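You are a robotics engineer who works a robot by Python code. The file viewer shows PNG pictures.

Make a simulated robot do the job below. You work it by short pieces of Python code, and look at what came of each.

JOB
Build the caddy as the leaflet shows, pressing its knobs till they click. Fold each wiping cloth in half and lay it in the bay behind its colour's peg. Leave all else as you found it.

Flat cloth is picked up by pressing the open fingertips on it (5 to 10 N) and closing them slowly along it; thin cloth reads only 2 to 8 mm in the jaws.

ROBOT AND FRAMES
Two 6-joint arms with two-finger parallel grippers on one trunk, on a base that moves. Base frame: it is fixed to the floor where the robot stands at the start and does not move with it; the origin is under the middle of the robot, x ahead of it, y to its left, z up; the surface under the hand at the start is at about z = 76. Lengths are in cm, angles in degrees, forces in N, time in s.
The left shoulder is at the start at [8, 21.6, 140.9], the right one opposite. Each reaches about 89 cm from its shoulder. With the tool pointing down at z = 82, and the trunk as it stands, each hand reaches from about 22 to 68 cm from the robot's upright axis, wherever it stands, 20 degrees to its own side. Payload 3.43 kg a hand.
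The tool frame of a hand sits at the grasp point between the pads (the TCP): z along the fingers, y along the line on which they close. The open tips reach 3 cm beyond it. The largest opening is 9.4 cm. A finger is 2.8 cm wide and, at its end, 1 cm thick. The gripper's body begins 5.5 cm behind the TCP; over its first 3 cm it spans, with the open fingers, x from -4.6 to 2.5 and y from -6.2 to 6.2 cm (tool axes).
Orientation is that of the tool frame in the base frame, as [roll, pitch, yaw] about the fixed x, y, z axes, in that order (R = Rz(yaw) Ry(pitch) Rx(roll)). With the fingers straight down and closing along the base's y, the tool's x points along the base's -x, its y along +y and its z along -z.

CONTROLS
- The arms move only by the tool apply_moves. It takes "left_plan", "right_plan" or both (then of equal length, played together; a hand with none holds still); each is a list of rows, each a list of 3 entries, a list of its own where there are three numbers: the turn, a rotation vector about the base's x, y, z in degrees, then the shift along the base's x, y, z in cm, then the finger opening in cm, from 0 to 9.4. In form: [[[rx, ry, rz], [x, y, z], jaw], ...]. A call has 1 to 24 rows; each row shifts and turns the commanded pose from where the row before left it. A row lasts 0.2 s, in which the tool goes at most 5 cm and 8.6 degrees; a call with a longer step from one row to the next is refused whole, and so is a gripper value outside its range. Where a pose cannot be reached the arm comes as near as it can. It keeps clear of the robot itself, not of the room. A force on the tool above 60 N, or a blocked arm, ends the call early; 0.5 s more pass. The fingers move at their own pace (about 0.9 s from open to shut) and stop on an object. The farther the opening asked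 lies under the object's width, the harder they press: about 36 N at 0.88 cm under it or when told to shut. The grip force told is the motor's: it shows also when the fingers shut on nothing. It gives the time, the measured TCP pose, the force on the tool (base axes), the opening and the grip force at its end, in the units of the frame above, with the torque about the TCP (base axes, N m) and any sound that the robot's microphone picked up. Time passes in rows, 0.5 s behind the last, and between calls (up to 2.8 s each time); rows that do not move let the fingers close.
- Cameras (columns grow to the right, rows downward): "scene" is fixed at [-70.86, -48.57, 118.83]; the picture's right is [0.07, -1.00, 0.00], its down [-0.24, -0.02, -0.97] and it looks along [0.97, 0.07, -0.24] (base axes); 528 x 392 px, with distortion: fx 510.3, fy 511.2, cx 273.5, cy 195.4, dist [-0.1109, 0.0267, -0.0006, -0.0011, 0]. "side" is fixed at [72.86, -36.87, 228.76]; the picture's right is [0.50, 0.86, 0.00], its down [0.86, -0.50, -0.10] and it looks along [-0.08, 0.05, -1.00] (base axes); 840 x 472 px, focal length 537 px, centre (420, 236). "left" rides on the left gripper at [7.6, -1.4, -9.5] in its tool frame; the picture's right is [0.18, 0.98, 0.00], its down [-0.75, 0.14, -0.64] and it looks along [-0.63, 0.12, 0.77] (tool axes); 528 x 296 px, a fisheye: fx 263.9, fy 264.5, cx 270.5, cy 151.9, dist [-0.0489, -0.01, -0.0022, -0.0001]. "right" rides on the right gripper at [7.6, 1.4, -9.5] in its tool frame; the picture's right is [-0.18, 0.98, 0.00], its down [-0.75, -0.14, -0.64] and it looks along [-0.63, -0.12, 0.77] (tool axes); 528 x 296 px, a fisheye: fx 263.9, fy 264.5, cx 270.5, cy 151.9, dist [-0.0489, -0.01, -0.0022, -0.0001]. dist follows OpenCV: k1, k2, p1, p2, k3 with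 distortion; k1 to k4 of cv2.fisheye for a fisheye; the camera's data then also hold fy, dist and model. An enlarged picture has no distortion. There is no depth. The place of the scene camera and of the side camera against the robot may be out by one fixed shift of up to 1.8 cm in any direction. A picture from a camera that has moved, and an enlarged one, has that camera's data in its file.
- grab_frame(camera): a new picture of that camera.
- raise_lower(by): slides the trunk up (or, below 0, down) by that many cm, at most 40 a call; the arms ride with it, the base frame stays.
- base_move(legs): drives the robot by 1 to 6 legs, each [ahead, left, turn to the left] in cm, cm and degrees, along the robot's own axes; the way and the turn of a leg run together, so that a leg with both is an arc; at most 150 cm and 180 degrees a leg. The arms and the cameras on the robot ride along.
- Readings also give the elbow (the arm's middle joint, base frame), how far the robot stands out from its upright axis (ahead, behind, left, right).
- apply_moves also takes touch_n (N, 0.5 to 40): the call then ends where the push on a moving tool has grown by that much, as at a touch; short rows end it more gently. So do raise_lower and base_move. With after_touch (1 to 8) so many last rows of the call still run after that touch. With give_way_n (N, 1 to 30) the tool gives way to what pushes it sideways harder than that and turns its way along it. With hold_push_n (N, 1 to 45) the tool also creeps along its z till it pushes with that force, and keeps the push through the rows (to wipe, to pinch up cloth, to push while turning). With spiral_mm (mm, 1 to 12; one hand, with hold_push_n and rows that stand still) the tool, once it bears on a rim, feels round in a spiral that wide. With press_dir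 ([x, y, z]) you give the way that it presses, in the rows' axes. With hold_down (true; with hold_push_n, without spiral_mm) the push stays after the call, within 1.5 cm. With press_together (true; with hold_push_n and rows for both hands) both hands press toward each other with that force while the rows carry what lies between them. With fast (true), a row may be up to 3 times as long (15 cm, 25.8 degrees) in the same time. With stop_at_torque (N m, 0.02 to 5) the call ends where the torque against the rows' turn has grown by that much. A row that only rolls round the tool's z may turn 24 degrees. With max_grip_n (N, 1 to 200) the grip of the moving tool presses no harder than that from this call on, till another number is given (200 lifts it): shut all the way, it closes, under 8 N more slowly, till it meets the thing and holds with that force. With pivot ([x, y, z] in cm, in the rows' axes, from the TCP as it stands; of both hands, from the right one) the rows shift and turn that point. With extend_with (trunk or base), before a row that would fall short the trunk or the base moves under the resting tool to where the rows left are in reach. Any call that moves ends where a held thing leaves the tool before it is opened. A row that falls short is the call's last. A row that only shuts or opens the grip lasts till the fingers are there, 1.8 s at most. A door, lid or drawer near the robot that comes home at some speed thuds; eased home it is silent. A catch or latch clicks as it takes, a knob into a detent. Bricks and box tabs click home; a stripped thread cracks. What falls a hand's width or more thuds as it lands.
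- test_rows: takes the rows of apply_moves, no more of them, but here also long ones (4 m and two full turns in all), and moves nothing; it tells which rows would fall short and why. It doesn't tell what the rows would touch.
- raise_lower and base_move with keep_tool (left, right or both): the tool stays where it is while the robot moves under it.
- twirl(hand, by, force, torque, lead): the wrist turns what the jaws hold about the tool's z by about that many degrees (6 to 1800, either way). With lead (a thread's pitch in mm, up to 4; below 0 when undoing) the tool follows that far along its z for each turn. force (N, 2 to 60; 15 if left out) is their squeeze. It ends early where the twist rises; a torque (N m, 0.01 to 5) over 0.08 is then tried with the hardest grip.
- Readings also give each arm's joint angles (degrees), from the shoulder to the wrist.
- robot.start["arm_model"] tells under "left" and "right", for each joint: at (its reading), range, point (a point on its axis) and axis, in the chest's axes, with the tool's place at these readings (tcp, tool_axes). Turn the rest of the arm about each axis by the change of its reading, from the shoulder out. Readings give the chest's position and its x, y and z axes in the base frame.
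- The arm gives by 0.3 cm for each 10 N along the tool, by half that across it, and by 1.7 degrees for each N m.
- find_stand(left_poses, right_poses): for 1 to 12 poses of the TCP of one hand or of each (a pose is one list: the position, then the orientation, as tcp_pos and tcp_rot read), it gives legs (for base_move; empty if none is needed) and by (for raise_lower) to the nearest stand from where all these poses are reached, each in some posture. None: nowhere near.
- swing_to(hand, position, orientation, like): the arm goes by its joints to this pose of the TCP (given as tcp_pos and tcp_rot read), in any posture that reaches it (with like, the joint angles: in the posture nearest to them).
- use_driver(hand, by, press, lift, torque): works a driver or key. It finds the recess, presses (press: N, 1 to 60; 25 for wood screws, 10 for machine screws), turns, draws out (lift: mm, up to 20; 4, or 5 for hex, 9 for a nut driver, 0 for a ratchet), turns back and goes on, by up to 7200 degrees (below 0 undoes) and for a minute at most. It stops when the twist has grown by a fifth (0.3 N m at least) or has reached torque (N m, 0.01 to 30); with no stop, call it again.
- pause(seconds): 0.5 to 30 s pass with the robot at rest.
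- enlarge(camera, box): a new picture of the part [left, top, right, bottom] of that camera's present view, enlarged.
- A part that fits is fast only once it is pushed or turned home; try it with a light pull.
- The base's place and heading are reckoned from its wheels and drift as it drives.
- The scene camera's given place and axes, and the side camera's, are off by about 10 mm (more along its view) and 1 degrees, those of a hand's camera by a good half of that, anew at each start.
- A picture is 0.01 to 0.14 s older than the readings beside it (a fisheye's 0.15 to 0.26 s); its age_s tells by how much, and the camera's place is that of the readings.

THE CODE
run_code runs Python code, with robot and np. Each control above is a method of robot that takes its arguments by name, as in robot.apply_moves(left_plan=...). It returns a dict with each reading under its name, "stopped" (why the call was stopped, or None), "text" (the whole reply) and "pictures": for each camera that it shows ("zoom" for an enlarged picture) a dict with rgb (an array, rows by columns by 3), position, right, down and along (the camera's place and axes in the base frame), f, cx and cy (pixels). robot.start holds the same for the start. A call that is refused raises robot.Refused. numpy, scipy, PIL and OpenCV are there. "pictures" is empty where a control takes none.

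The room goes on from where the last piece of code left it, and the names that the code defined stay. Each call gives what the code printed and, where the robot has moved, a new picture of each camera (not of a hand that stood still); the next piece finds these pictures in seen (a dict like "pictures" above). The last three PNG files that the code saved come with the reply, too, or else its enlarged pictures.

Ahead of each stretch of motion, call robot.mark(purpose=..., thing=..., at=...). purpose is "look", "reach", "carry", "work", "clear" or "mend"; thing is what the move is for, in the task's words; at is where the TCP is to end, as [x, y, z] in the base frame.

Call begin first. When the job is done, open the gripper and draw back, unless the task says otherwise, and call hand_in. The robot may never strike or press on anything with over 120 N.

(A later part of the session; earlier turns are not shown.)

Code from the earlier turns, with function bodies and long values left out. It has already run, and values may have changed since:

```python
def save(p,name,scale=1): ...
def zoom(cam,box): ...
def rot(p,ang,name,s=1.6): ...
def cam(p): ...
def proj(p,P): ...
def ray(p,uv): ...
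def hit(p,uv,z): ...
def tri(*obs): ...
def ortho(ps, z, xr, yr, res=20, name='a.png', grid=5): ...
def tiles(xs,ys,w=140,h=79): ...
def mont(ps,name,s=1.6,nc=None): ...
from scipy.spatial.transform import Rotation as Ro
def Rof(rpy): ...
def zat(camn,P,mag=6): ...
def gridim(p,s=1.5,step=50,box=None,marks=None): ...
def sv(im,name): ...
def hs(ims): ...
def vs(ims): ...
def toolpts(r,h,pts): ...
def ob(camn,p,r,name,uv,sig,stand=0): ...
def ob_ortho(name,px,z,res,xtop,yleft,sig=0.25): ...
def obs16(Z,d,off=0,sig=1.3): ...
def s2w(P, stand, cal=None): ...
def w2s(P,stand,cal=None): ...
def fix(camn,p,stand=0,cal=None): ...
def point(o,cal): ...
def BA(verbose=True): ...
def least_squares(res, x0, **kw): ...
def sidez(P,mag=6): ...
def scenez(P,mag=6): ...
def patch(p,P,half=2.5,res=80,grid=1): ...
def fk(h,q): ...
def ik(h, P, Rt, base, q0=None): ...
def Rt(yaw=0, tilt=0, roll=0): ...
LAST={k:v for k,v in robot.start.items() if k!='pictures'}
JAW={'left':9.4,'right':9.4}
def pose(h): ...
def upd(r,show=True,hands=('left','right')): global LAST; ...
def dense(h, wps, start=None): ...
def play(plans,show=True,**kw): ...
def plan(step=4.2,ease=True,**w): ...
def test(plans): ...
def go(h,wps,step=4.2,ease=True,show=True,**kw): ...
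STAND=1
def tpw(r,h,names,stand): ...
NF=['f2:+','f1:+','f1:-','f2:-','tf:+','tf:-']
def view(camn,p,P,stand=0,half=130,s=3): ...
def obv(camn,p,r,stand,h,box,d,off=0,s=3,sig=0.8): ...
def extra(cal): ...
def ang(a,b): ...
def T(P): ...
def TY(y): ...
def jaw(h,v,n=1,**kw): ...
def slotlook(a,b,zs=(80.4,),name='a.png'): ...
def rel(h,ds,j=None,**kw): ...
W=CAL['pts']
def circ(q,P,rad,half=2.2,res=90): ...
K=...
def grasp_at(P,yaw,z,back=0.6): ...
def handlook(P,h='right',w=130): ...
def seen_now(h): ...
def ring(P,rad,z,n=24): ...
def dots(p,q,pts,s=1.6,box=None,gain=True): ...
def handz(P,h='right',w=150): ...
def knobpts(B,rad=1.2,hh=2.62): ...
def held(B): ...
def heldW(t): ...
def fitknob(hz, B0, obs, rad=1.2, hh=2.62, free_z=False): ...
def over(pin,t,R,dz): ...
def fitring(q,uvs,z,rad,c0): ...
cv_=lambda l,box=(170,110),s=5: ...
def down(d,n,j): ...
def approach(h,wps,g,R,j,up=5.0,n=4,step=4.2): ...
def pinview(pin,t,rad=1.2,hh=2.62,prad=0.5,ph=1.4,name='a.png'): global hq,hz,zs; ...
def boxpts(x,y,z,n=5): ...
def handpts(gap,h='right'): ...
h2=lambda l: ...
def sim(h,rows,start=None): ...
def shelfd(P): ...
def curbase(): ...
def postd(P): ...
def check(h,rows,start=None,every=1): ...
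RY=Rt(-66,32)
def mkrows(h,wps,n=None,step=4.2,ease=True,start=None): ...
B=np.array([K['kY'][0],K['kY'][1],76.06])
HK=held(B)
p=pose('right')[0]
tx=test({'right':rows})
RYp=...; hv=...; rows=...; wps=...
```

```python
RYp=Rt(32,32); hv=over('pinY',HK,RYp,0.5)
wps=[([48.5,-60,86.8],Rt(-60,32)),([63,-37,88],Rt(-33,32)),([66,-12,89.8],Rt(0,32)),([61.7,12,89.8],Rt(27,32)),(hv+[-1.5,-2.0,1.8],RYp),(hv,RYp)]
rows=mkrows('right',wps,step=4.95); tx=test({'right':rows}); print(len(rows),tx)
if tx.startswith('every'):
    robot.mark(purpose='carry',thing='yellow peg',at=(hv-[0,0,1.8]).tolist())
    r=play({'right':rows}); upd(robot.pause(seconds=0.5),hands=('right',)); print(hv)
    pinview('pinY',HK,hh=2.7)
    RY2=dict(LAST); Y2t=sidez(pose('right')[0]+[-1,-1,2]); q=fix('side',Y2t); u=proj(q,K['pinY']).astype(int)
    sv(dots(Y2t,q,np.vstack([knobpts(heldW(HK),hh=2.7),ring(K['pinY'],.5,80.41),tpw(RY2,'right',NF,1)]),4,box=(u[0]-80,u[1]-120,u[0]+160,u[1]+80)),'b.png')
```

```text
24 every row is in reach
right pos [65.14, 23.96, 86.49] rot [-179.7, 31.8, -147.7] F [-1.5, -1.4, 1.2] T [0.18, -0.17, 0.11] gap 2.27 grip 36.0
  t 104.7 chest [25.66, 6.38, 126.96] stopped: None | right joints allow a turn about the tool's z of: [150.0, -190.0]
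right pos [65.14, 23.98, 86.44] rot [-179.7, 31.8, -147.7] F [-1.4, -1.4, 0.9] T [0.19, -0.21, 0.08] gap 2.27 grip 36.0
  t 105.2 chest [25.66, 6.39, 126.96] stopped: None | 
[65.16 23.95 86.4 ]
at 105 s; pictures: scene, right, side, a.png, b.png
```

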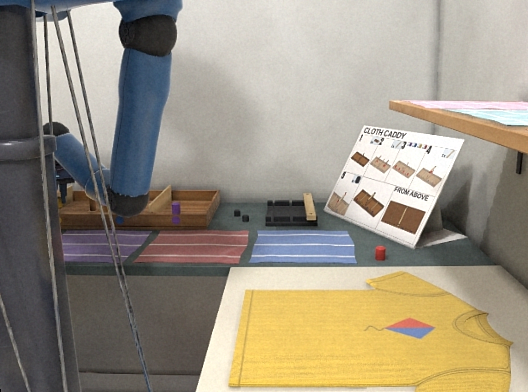

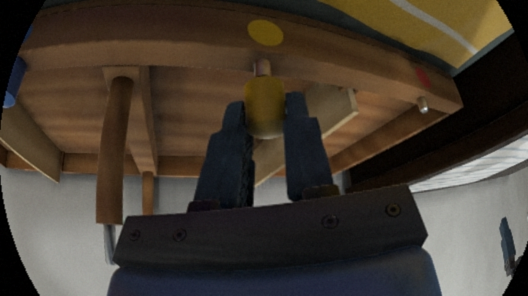

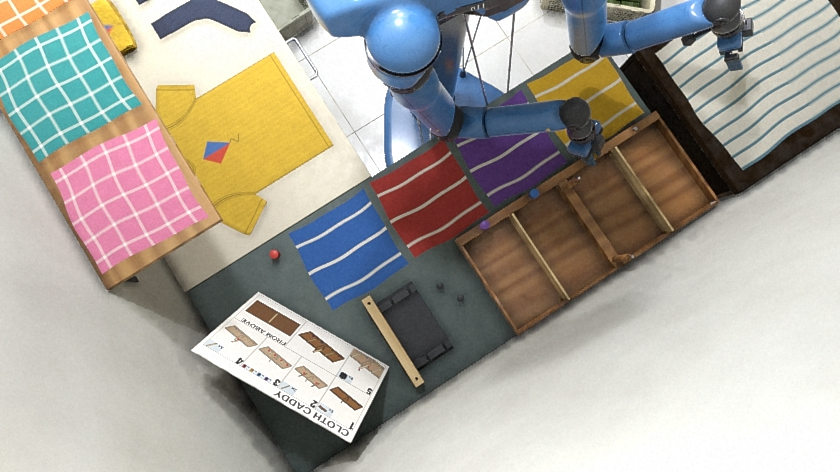

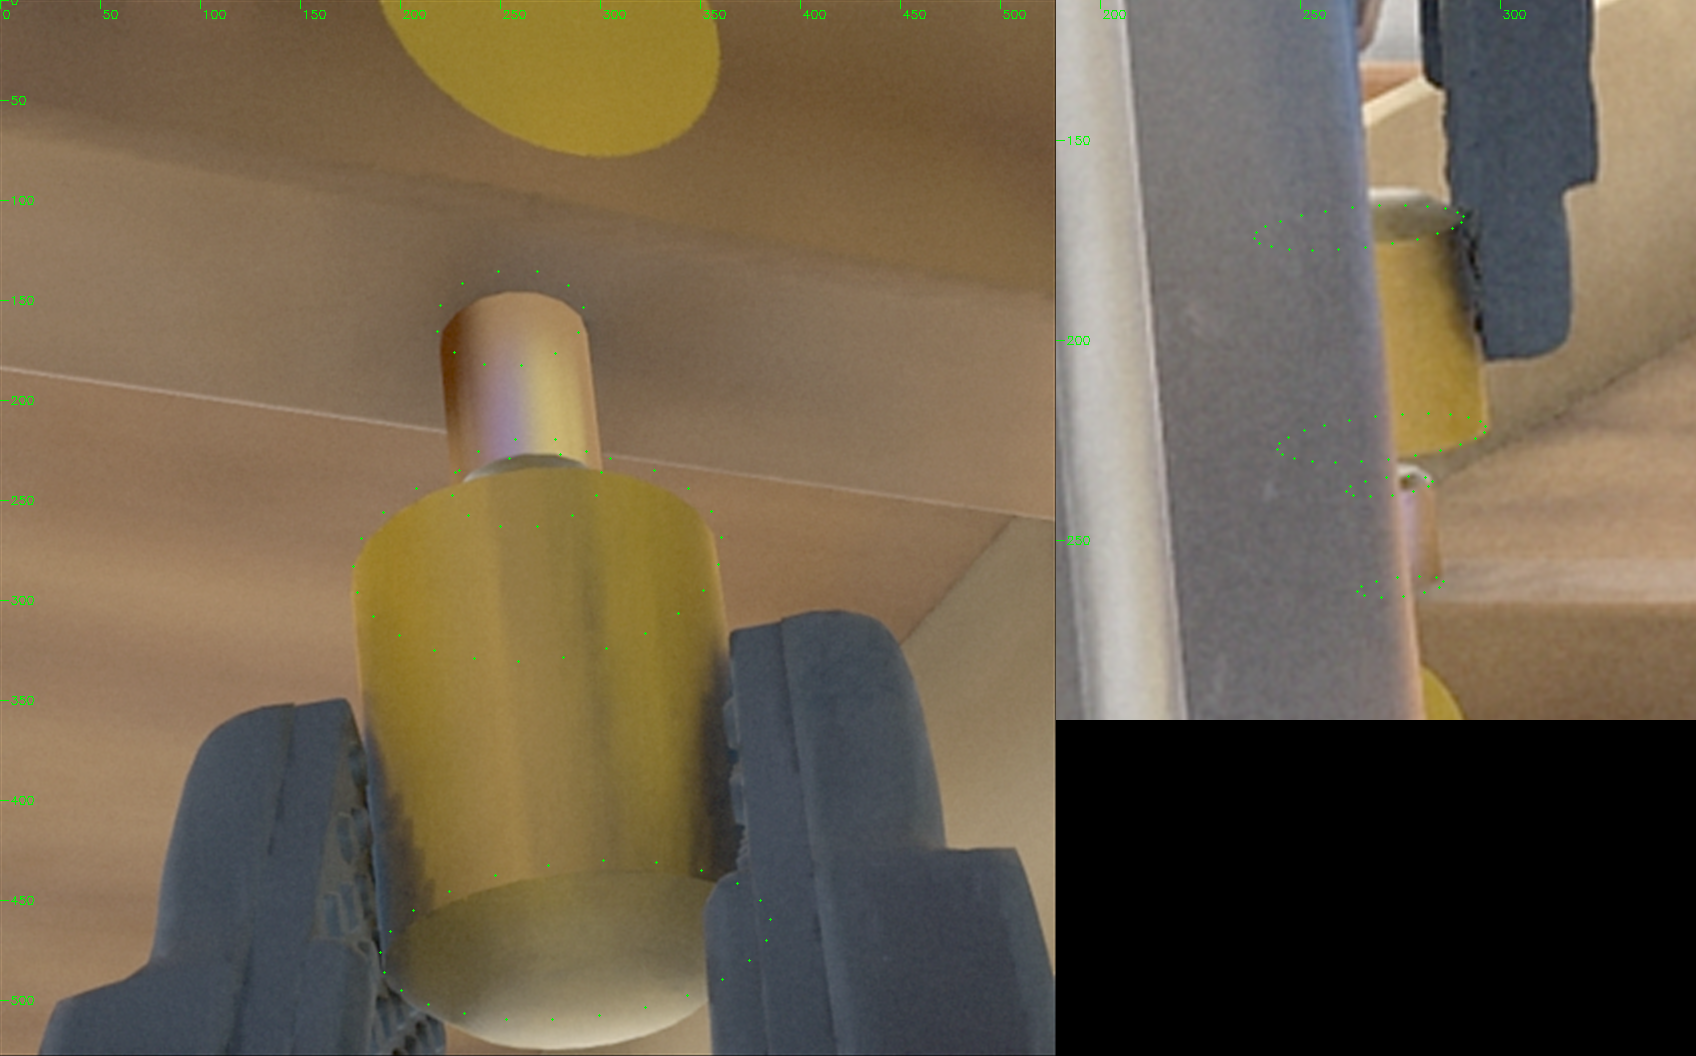

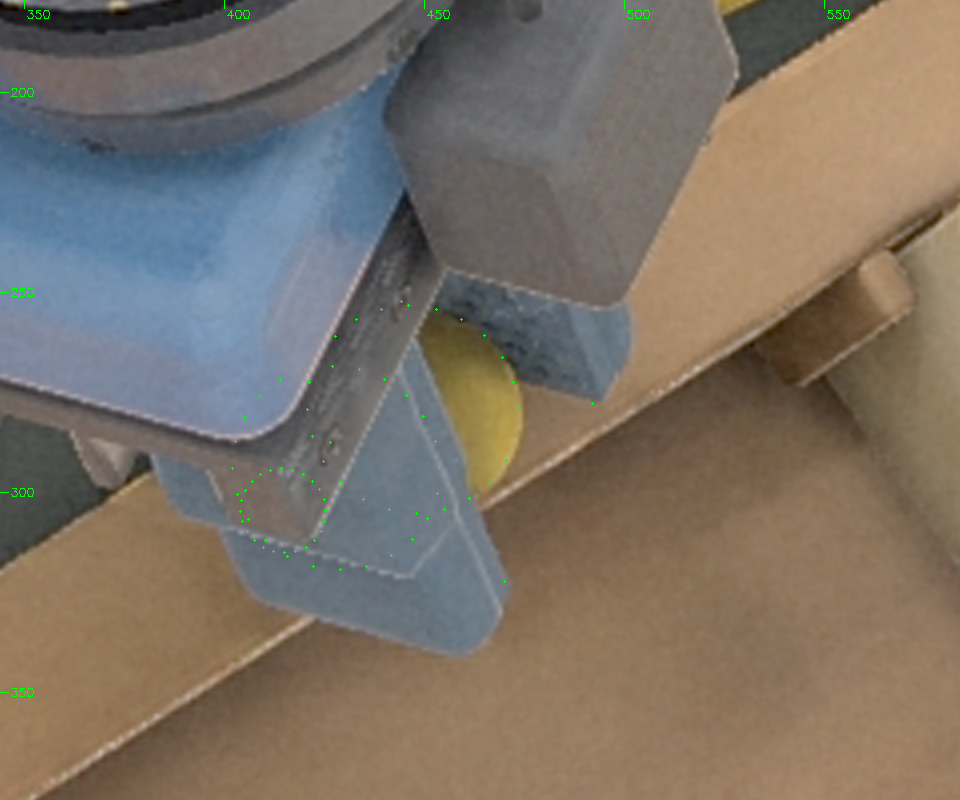

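```python
r=rel('right',[[0,0,-0.3]]*3+[[0,0,-0.4]]*4,touch_n=10)
pinview('pinY',HK,hh=2.7)
```

```text
right pos [65.17, 24.0, 84.59] rot [-179.9, 32.2, -147.9] F [0.8, 0.2, 1.1] T [0.08, -0.06, 0.06] gap 2.27 grip 35.8
  t 107.4 chest [25.62, 6.36, 126.95] stopped: stopped in row 7 (right hand): the force on the tool changed by as much as was asked; the commanded pose now lies on the row's line, as far along as the tool got | right joints allow a turn about the tool's z of: [150.0, -190.0] / stopped in row 7 (right hand): the force on the tool changed by as much as was asked; the commanded pose now lies on the row's line, as far along as the tool got
at 107 s; pictures: scene, right, side, a.png
```

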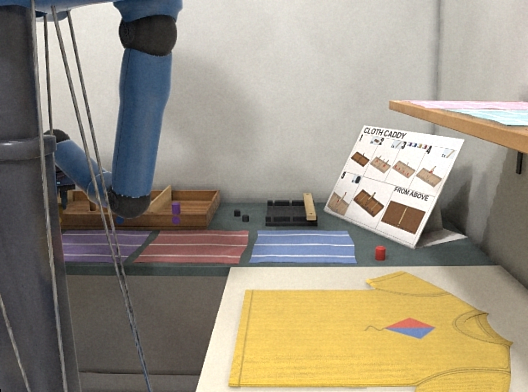

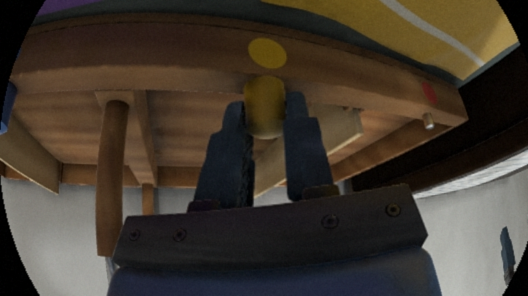

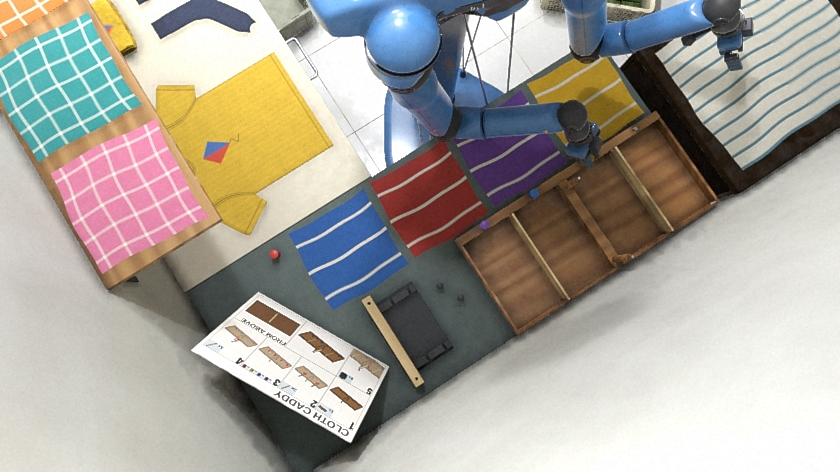

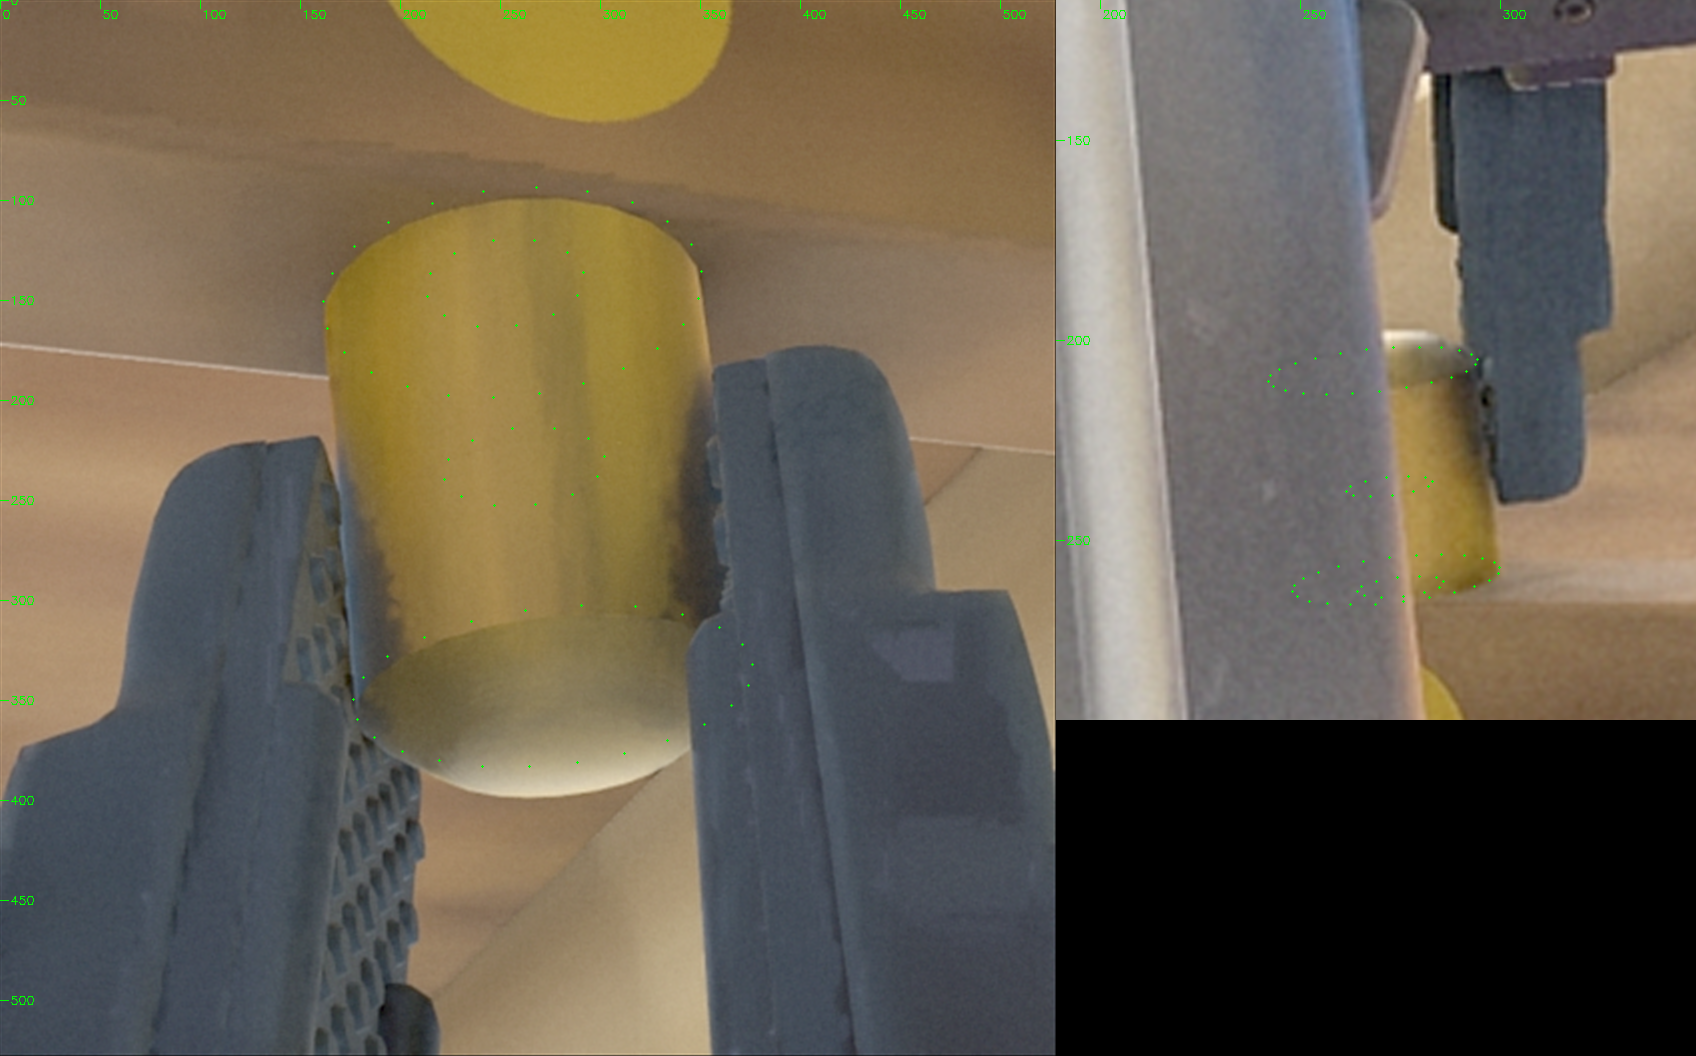

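```python
def testposes(h,poses,start=None):
    p,R=start or pose(h); rows=[]
    for P,R2 in poses:
        rows.append([list(map(float,np.degrees(Ro.from_matrix(R2@R.T).as_rotvec()))),list(map(float,np.array(P)-p)),JAW[h]]); p,R=np.array(P,float),R2
    return robot.test_rows(**{h+'_plan':rows})['text']
for yaw,tilt in[(40,25),(52,25),(52,30)]:
    R=Rt(yaw,tilt); g=grasp_at(K['pinR'],yaw,84.5,0.8); print(yaw,tilt,testposes('right',[([63,24,90],R),(g+[0,0,5],R),(g,R)]))
robot.mark(purpose='clear',thing='yellow peg',at=[64,23,89])
r=jaw('right',4.4,show=False); p=pose('right')[0]
RR=Rt(-62,26); gR=grasp_at(K['kR'],-62,80.12,0.85)
wps=[(p+[-0.5,-0.3,3.8],RYp),([61.5,13,89.8],Rt(27,31)),([66,-12,89.5],Rt(0,29)),([62,-37,88],Rt(-33,27),4.8),([48,-57,85.3],RR),(gR+[0,0,4.6],RR)]
rows=mkrows('right',wps,step=4.95); tx=test({'right':rows}); print(len(rows),tx); check('right',rows,every=3)
if tx.startswith('every'):
    robot.mark(purpose='reach',thing='red peg',at=gR.tolist())
    r=play({'right':rows},show=False)
    if not r['stopped']:
        r=play({'right':down([0,0,-4.6],4,4.8)+[[[0,0,0],[0,0,0],4.8]]}); print(gR)
        B=np.array([K['kR'][0],K['kR'][1],76.06])
        hz=handz(B+[0,0,1.5]); zs=scenez(B+[0,3,5]); sv(hs([dots(hz,fix('right',hz,STAND),knobpts(B),1.6),dots(zs,fix('scene',zs),knobpts(B),2)]),'a.png')
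```

```text
40 25 right hand would fall short: row 2, 3 (row 2: the arm would meet the robot's body; short by 14.2 cm and 0.0 degrees; no clear posture reaches the last pose from here; it does with the base -7.1 cm ahead and 7.1 to the left; it does with the tool turned by [21.0, 18.0, 13.0] degrees about the base axes; with extend_with the robot looks for a place from which the rows are in reach)
52 25 right hand would fall short: row 2, 3 (row 2: the arm would meet the robot's body; short by 10.1 cm and 0.0 degrees; no clear posture reaches the last pose from here; it does with the base 0.0 cm ahead and 10.0 to the left; it does with the tool turned by [8.0, 11.0, 6.0] degrees about the base axes; with extend_with the robot looks for a place from which the rows are in reach)
52 30 right hand would fall short: row 2, 3 (row 2: the arm would meet the robot's body; short by 10.5 cm and 0.0 degrees; no clear posture reaches the last pose from here; it does with the base 0.0 cm ahead and 10.0 to the left; it does with the tool turned by [8.0, 10.0, 7.0] degrees about the base axes; with extend_with the robot looks for a place from which the rows are in reach)
22 every row is in reach
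0 [65. 24. 87.] e0.0 [-56.  11.   0. 109. -13. -90.  21.] leaf 75.0 shelf 46.1 post 4.0
3 [62. 11. 90.] e0.0 [ -50.   -4.    0.  132.  -13. -100.   20.] leaf 66.0 shelf 44.6 post 5.3
6 [65. -3. 90.] e0.0 [-27. -12.   0. 140.  -8. -99.  13.] leaf 52.0 shelf 43.4 post 13.7
9 [ 66. -17.  89.] e0.0 [  2. -14.   0. 141.  -2. -99.   4.] leaf 38.9 shelf 44.3 post 26.9
12 [ 64. -31.  88.] e0.0 [ 30. -11.   0. 138.   2. -99.  -4.] leaf 28.3 shelf 35.2 post 39.1
15 [ 58. -44.  87.] e0.0 [ 52.  -5.   0. 129.   4. -98.  -7.] leaf 20.4 shelf 24.3 post 41.3
18 [ 49. -55.  86.] e0.0 [ 72.   2.   0. 119.   5. -95. -10.] leaf 16.0 shelf 13.6 post 43.1
21 [ 44. -64.  85.] e0.0 [ 81.  12.   0. 105.   8. -92. -17.] leaf 11.4 shelf 6.1 post 46.6
right pos [44.1, -63.6, 80.08] rot [179.7, 25.8, 118.1] F [1.0, 0.6, 1.0] T [0.02, 0.09, 0.11] gap 4.67 grip 0.0
  t 114.2 chest [25.65, 6.36, 126.96] stopped: None | right joints allow a turn about the tool's z of: [190.0, -150.0]
[ 44.17 -63.55  80.12]
at 114 s; pictures: scene, right, side, a.png
```

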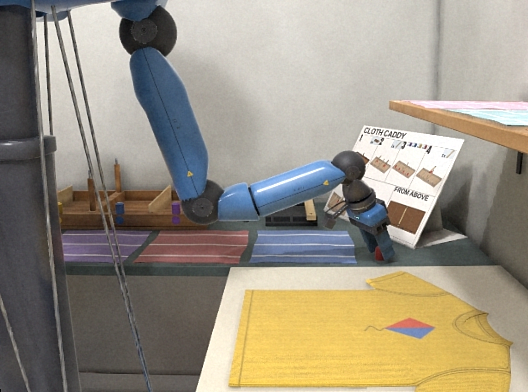

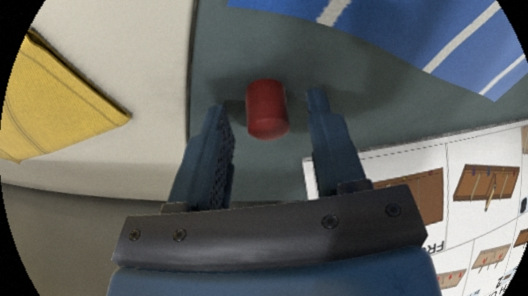

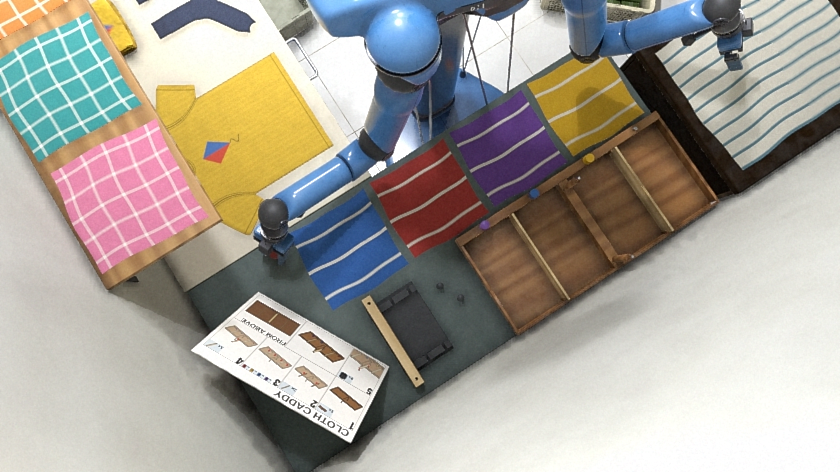

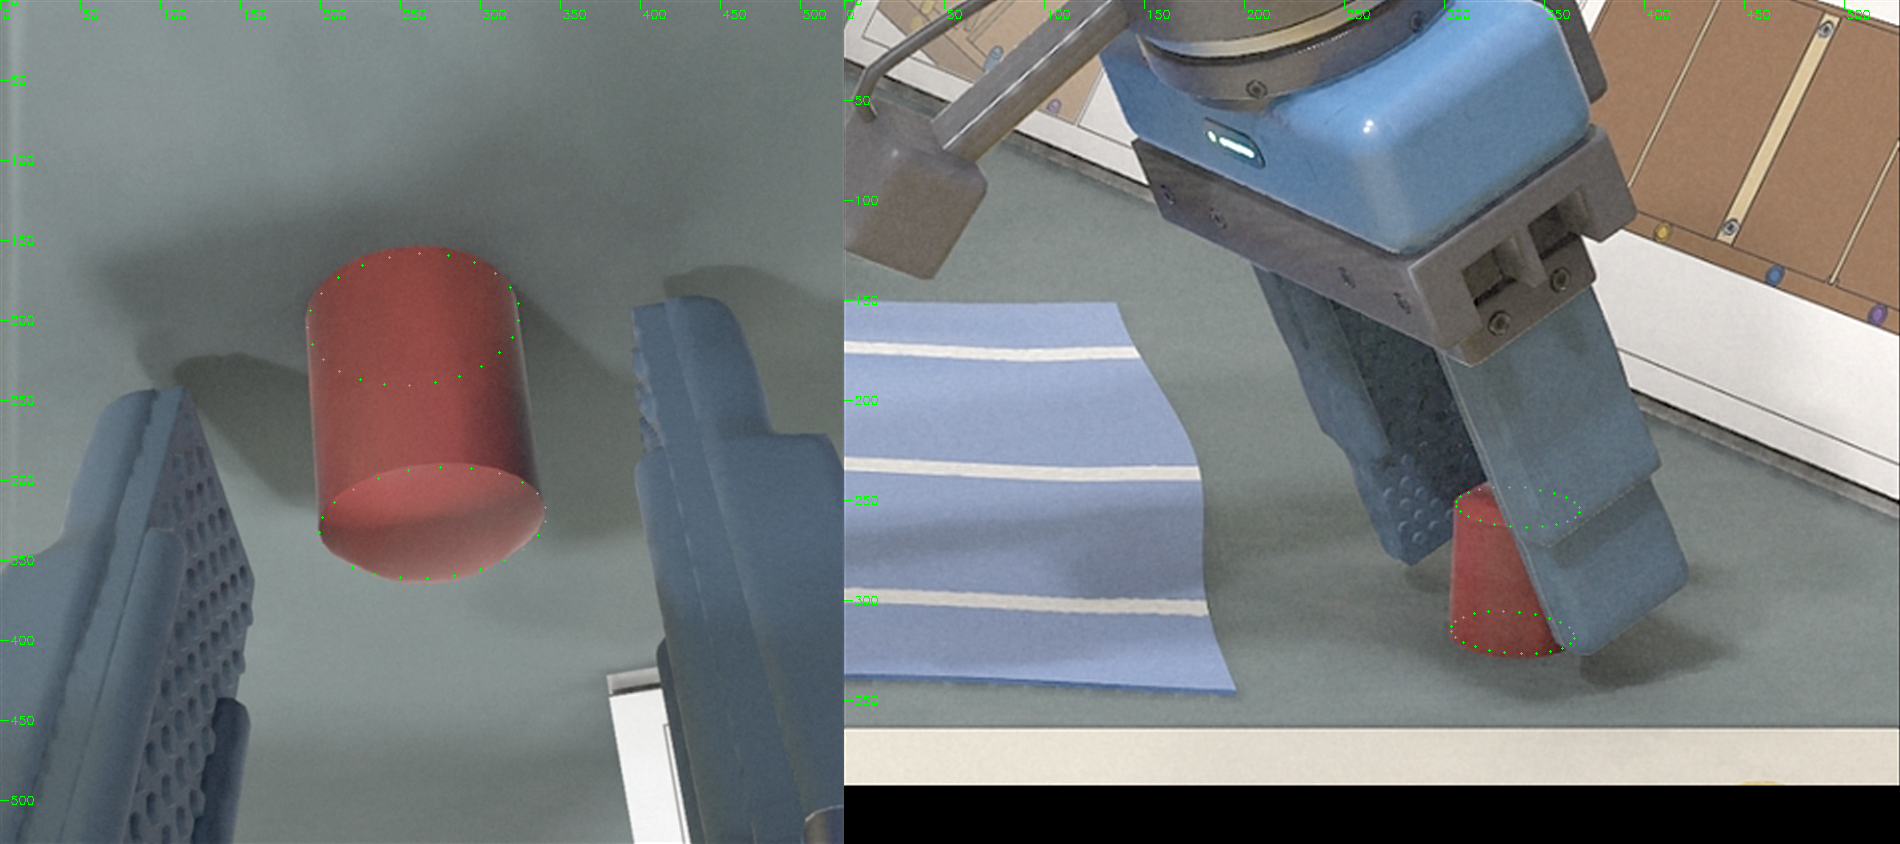

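```python
r=jaw('right',0); HK=held(B); print(HK); HK[1]=0; p=pose('right')[0]
for yaw in (85,95,105):
    R=Rt(yaw,26); hv=over('pinR',HK,R,0.5)
    print(yaw,testposes('right',[([62,-37,88],Rt(-33,26)),([62,12,90],Rt(35,26)),([63.5,26,90],Rt(yaw-30,26)),([65,35,89.5],Rt(yaw-8,26)),(hv+[0,0,2],R),(hv-[0,0,2],R)]))
```

```text
right pos [44.11, -63.61, 80.12] rot [179.7, 25.9, 118.1] F [1.1, 0.4, 0.7] T [0.06, 0.05, 0.12] gap 2.27 grip 35.8
  t 115.4 chest [25.65, 6.37, 126.96] stopped: None | right joints allow a turn about the tool's z of: [190.0, -150.0]
[1.03 0.07 4.01]
85 every row is in reach
95 every row is in reach
105 every row is in reach
at 115 s; pictures: scene, right, side
```

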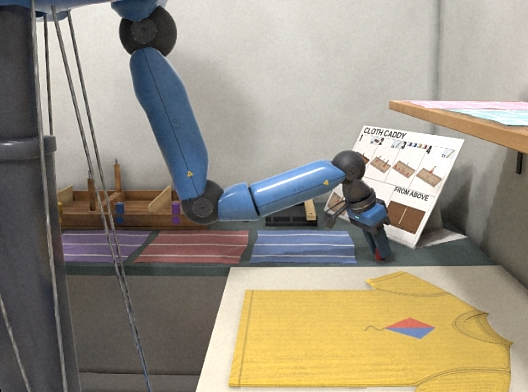

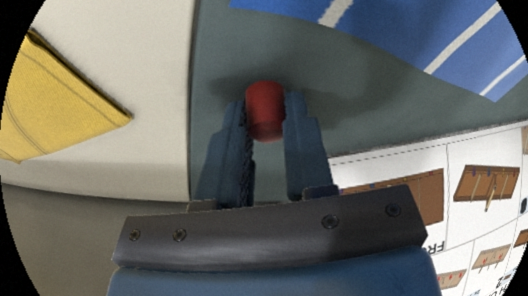

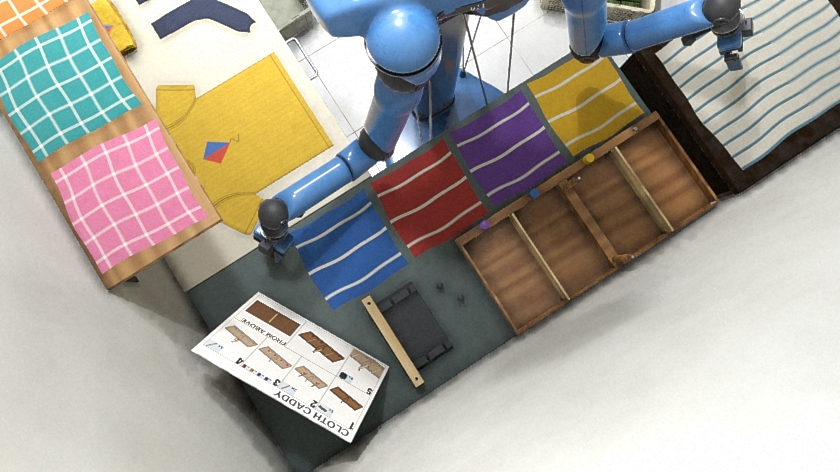

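```python
RRp=Rt(88,25.9); hv=over('pinR',HK,RRp,0.5)
wps=[(p+[0,0,3],None),([51,-56,86.5],Rt(-52,26)),([63,-36,88.5],Rt(-28,26)),([66,-12,89.8],Rt(3,26)),([61.3,12,90],Rt(38,26)),([62,26,90],Rt(63,26)),(hv+[-0.5,-2.5,2.2],Rt(86,26)),(hv,RRp)]
rows=mkrows('right',wps,step=4.9); print(len(rows)); 
tx=testposes('right',[(p_,R_) for p_,R_,j in sim('right',rows)][-22:]); print(tx)
print([round(postd(s2w(p_+handpts(2.3)@R_.T,1)),1) for p_,R_,j in sim('right',rows)[-12:]])
if tx.startswith('every'):
    robot.mark(purpose='carry',thing='red peg',at=(hv-[0,0,1.8]).tolist())
    r=play({'right':rows[:len(rows)-24]},show=False) if len(rows)>24 else None
    r=play({'right':rows[-24:]}); upd(robot.pause(seconds=0.5),hands=('right',)); print(hv)
    pinview('pinR',HK,hh=2.7)
    RY2=dict(LAST); Y2t=sidez(pose('right')[0]+[-1,-1,2]); q=fix('side',Y2t); u=proj(q,K['pinR']).astype(int)
    sv(dots(Y2t,q,np.vstack([knobpts(heldW(HK),hh=2.7),ring(K['pinR'],.5,80.41),tpw(RY2,'right',NF,1)]),4,box=(u[0]-80,u[1]-120,u[0]+160,u[1]+80)),'b.png')
```

```text
26
every row is in reach
[np.float64(15.6), np.float64(11.8), np.float64(8.4), np.float64(6.3), np.float64(3.8), np.float64(4.8), np.float64(5.4), np.float64(7.1), np.float64(9.3), np.float64(8.9), np.float64(9.7), np.float64(10.3)]
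right pos [65.15, 39.78, 86.35] rot [-179.9, 26.0, -92.2] F [-1.1, -0.3, -0.2] T [0.06, -0.15, -0.06] gap 2.27 grip 35.6
  t 122.2 chest [25.66, 6.39, 126.96] stopped: None | right joints allow a turn about the tool's z of: [200.0, -140.0]
right pos [65.19, 39.79, 86.38] rot [-179.9, 26.0, -92.2] F [-0.9, -0.4, -0.1] T [0.13, -0.12, -0.03] gap 2.27 grip 35.9
  t 122.7 chest [25.66, 6.4, 126.96] stopped: None | 
[65.1  39.71 86.37]
at 123 s; pictures: scene, right, side, a.png, b.png
```

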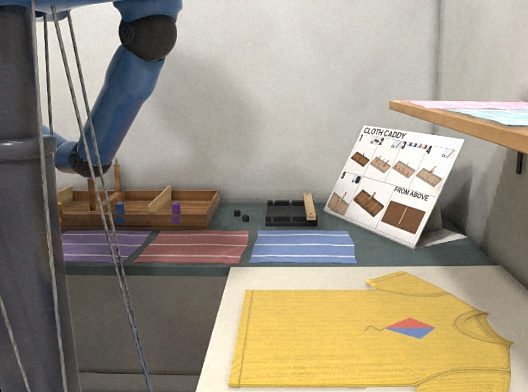

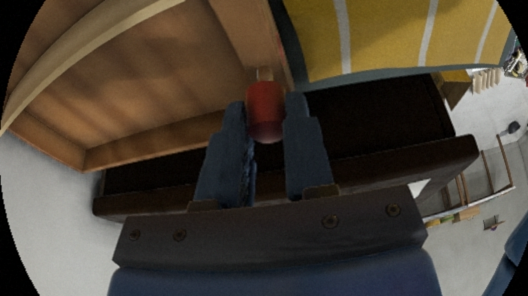

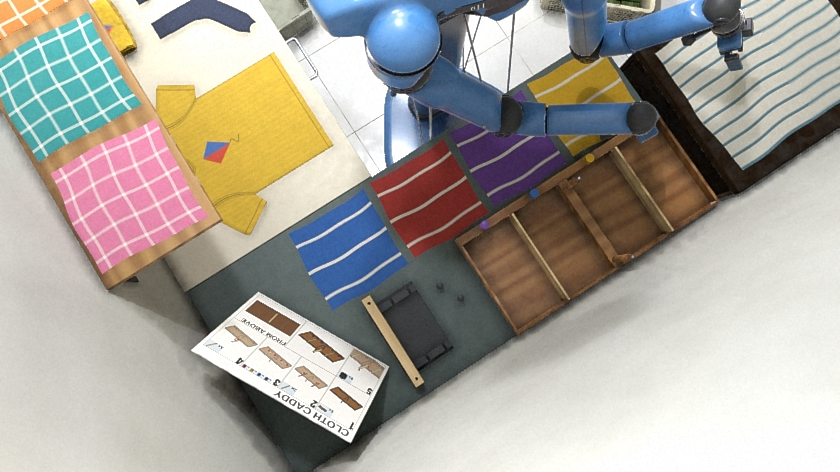

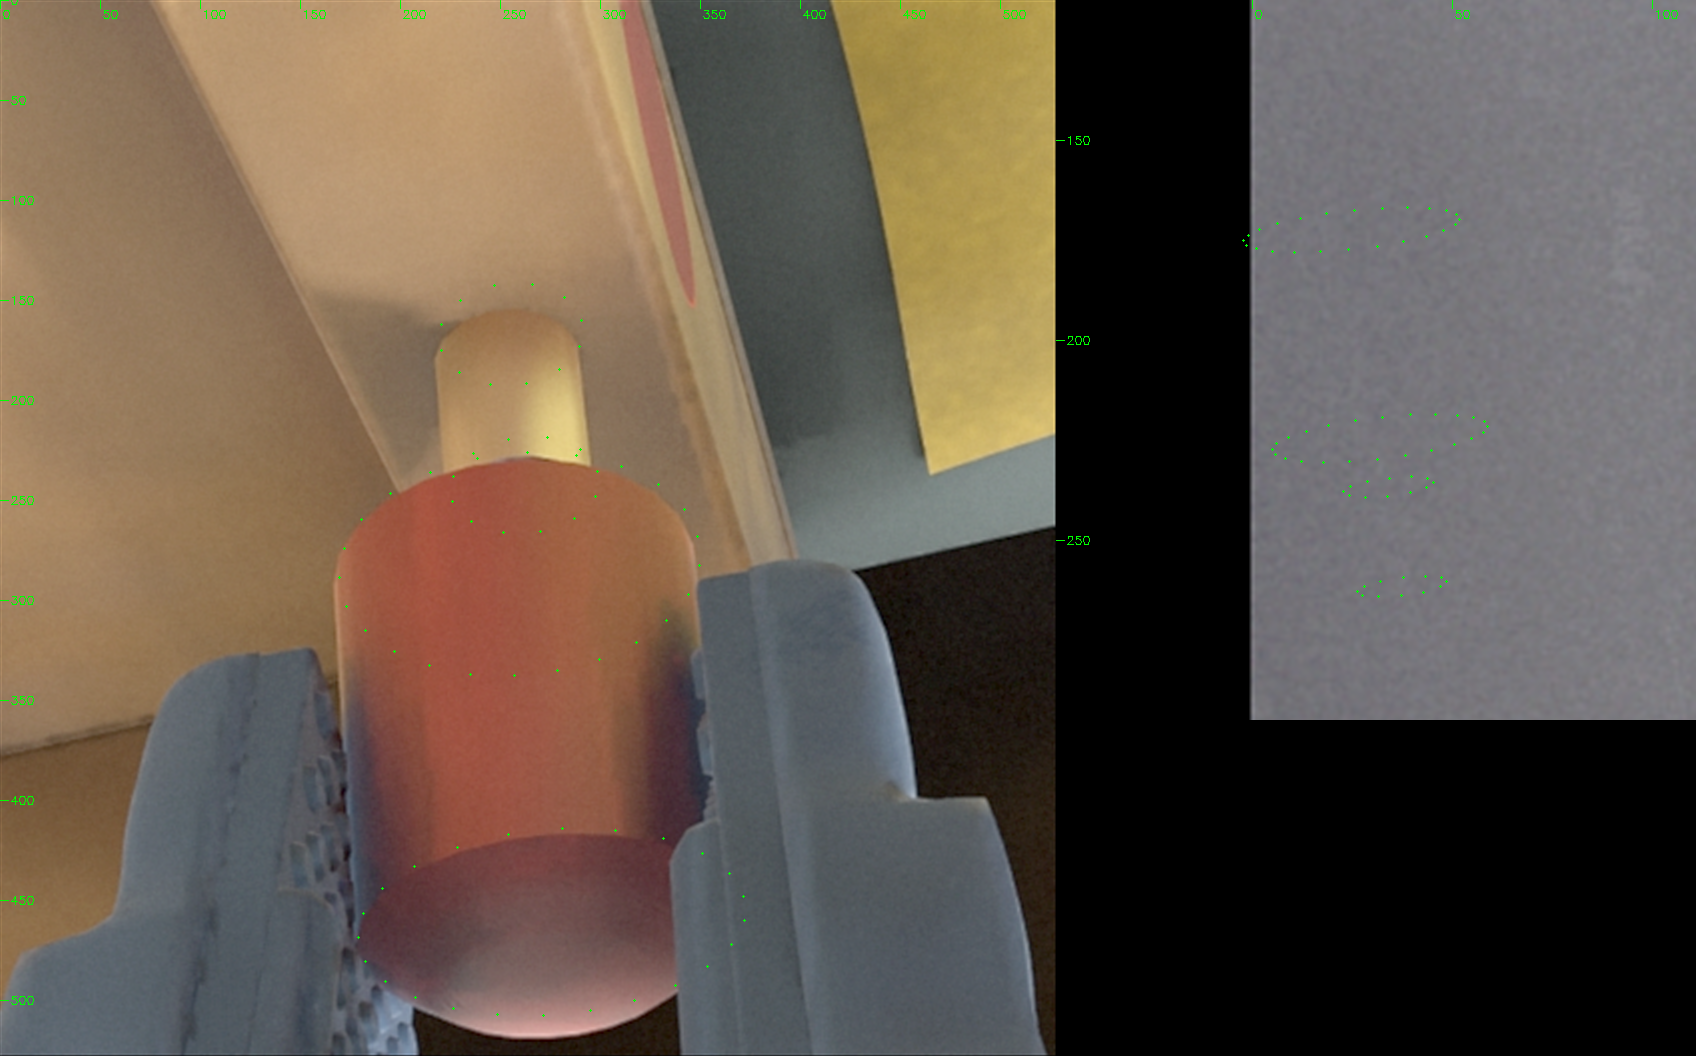

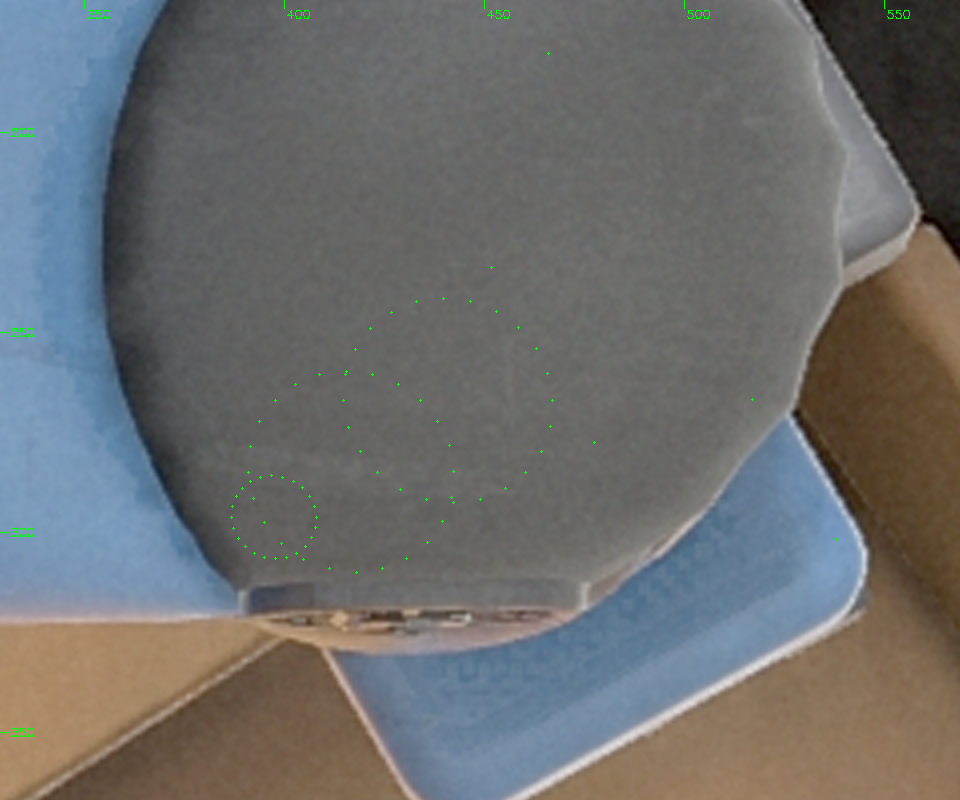

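```python
r=rel('right',[[-0.03,0.02,-0.3]]+[[0,0,-0.3]]*2+[[0,0,-0.4]]*4,touch_n=10)
pinview('pinR',HK,hh=2.7)
ims=[circ(fix('side',sidez(W[n])),W[n],0.5) for n in ['barN','barF']]+[circ(fix('side',sidez(W[n])),W[n],0.28) for n in ['postN','postF']]
sv(hs(ims),'b.png'); print([W[n] for n in ['barN','barF','postN','postF']])
zs=scenez([72,15,88]); q=fix('scene',zs); zb=scenez(W['barN']); qb=fix('scene',zb)
sv(hs([dots(zs,q,np.vstack([ring(W[n],.4,z,12) for n in('postN','postF') for z in(92.4,89.9)]),2.4,box=(130,0,400,392)),dots(zb,qb,np.vstack([ring(W['barN'],.5,z,12) for z in(80.1,78.6)]),2.4,box=(130,0,400,392))]),'c.png')
```

```text
right pos [65.14, 39.79, 84.55] rot [-179.9, 26.0, -92.2] F [-0.8, 0.0, 3.9] T [-0.09, -0.11, 0.16] gap 2.27 grip 35.7
  t 124.8 chest [25.64, 6.37, 126.95] stopped: stopped in row 7 (right hand): the force on the tool changed by as much as was asked; the commanded pose now lies on the row's line, as far along as the tool got | right joints allow a turn about the tool's z of: [200.0, -140.0] / stopped in row 7 (right hand): the force on the tool changed by as much as was asked; the commanded pose now lies on the row's line, as far along as the tool got
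[array([ 69.98, -48.12,  80.11]), array([ 93.97, -47.12,  80.11]), array([69.8 , 15.33, 92.39]), array([93.81, 16.36, 92.39])]
at 125 s; pictures: scene, right, side, a.png, b.png, c.png
```

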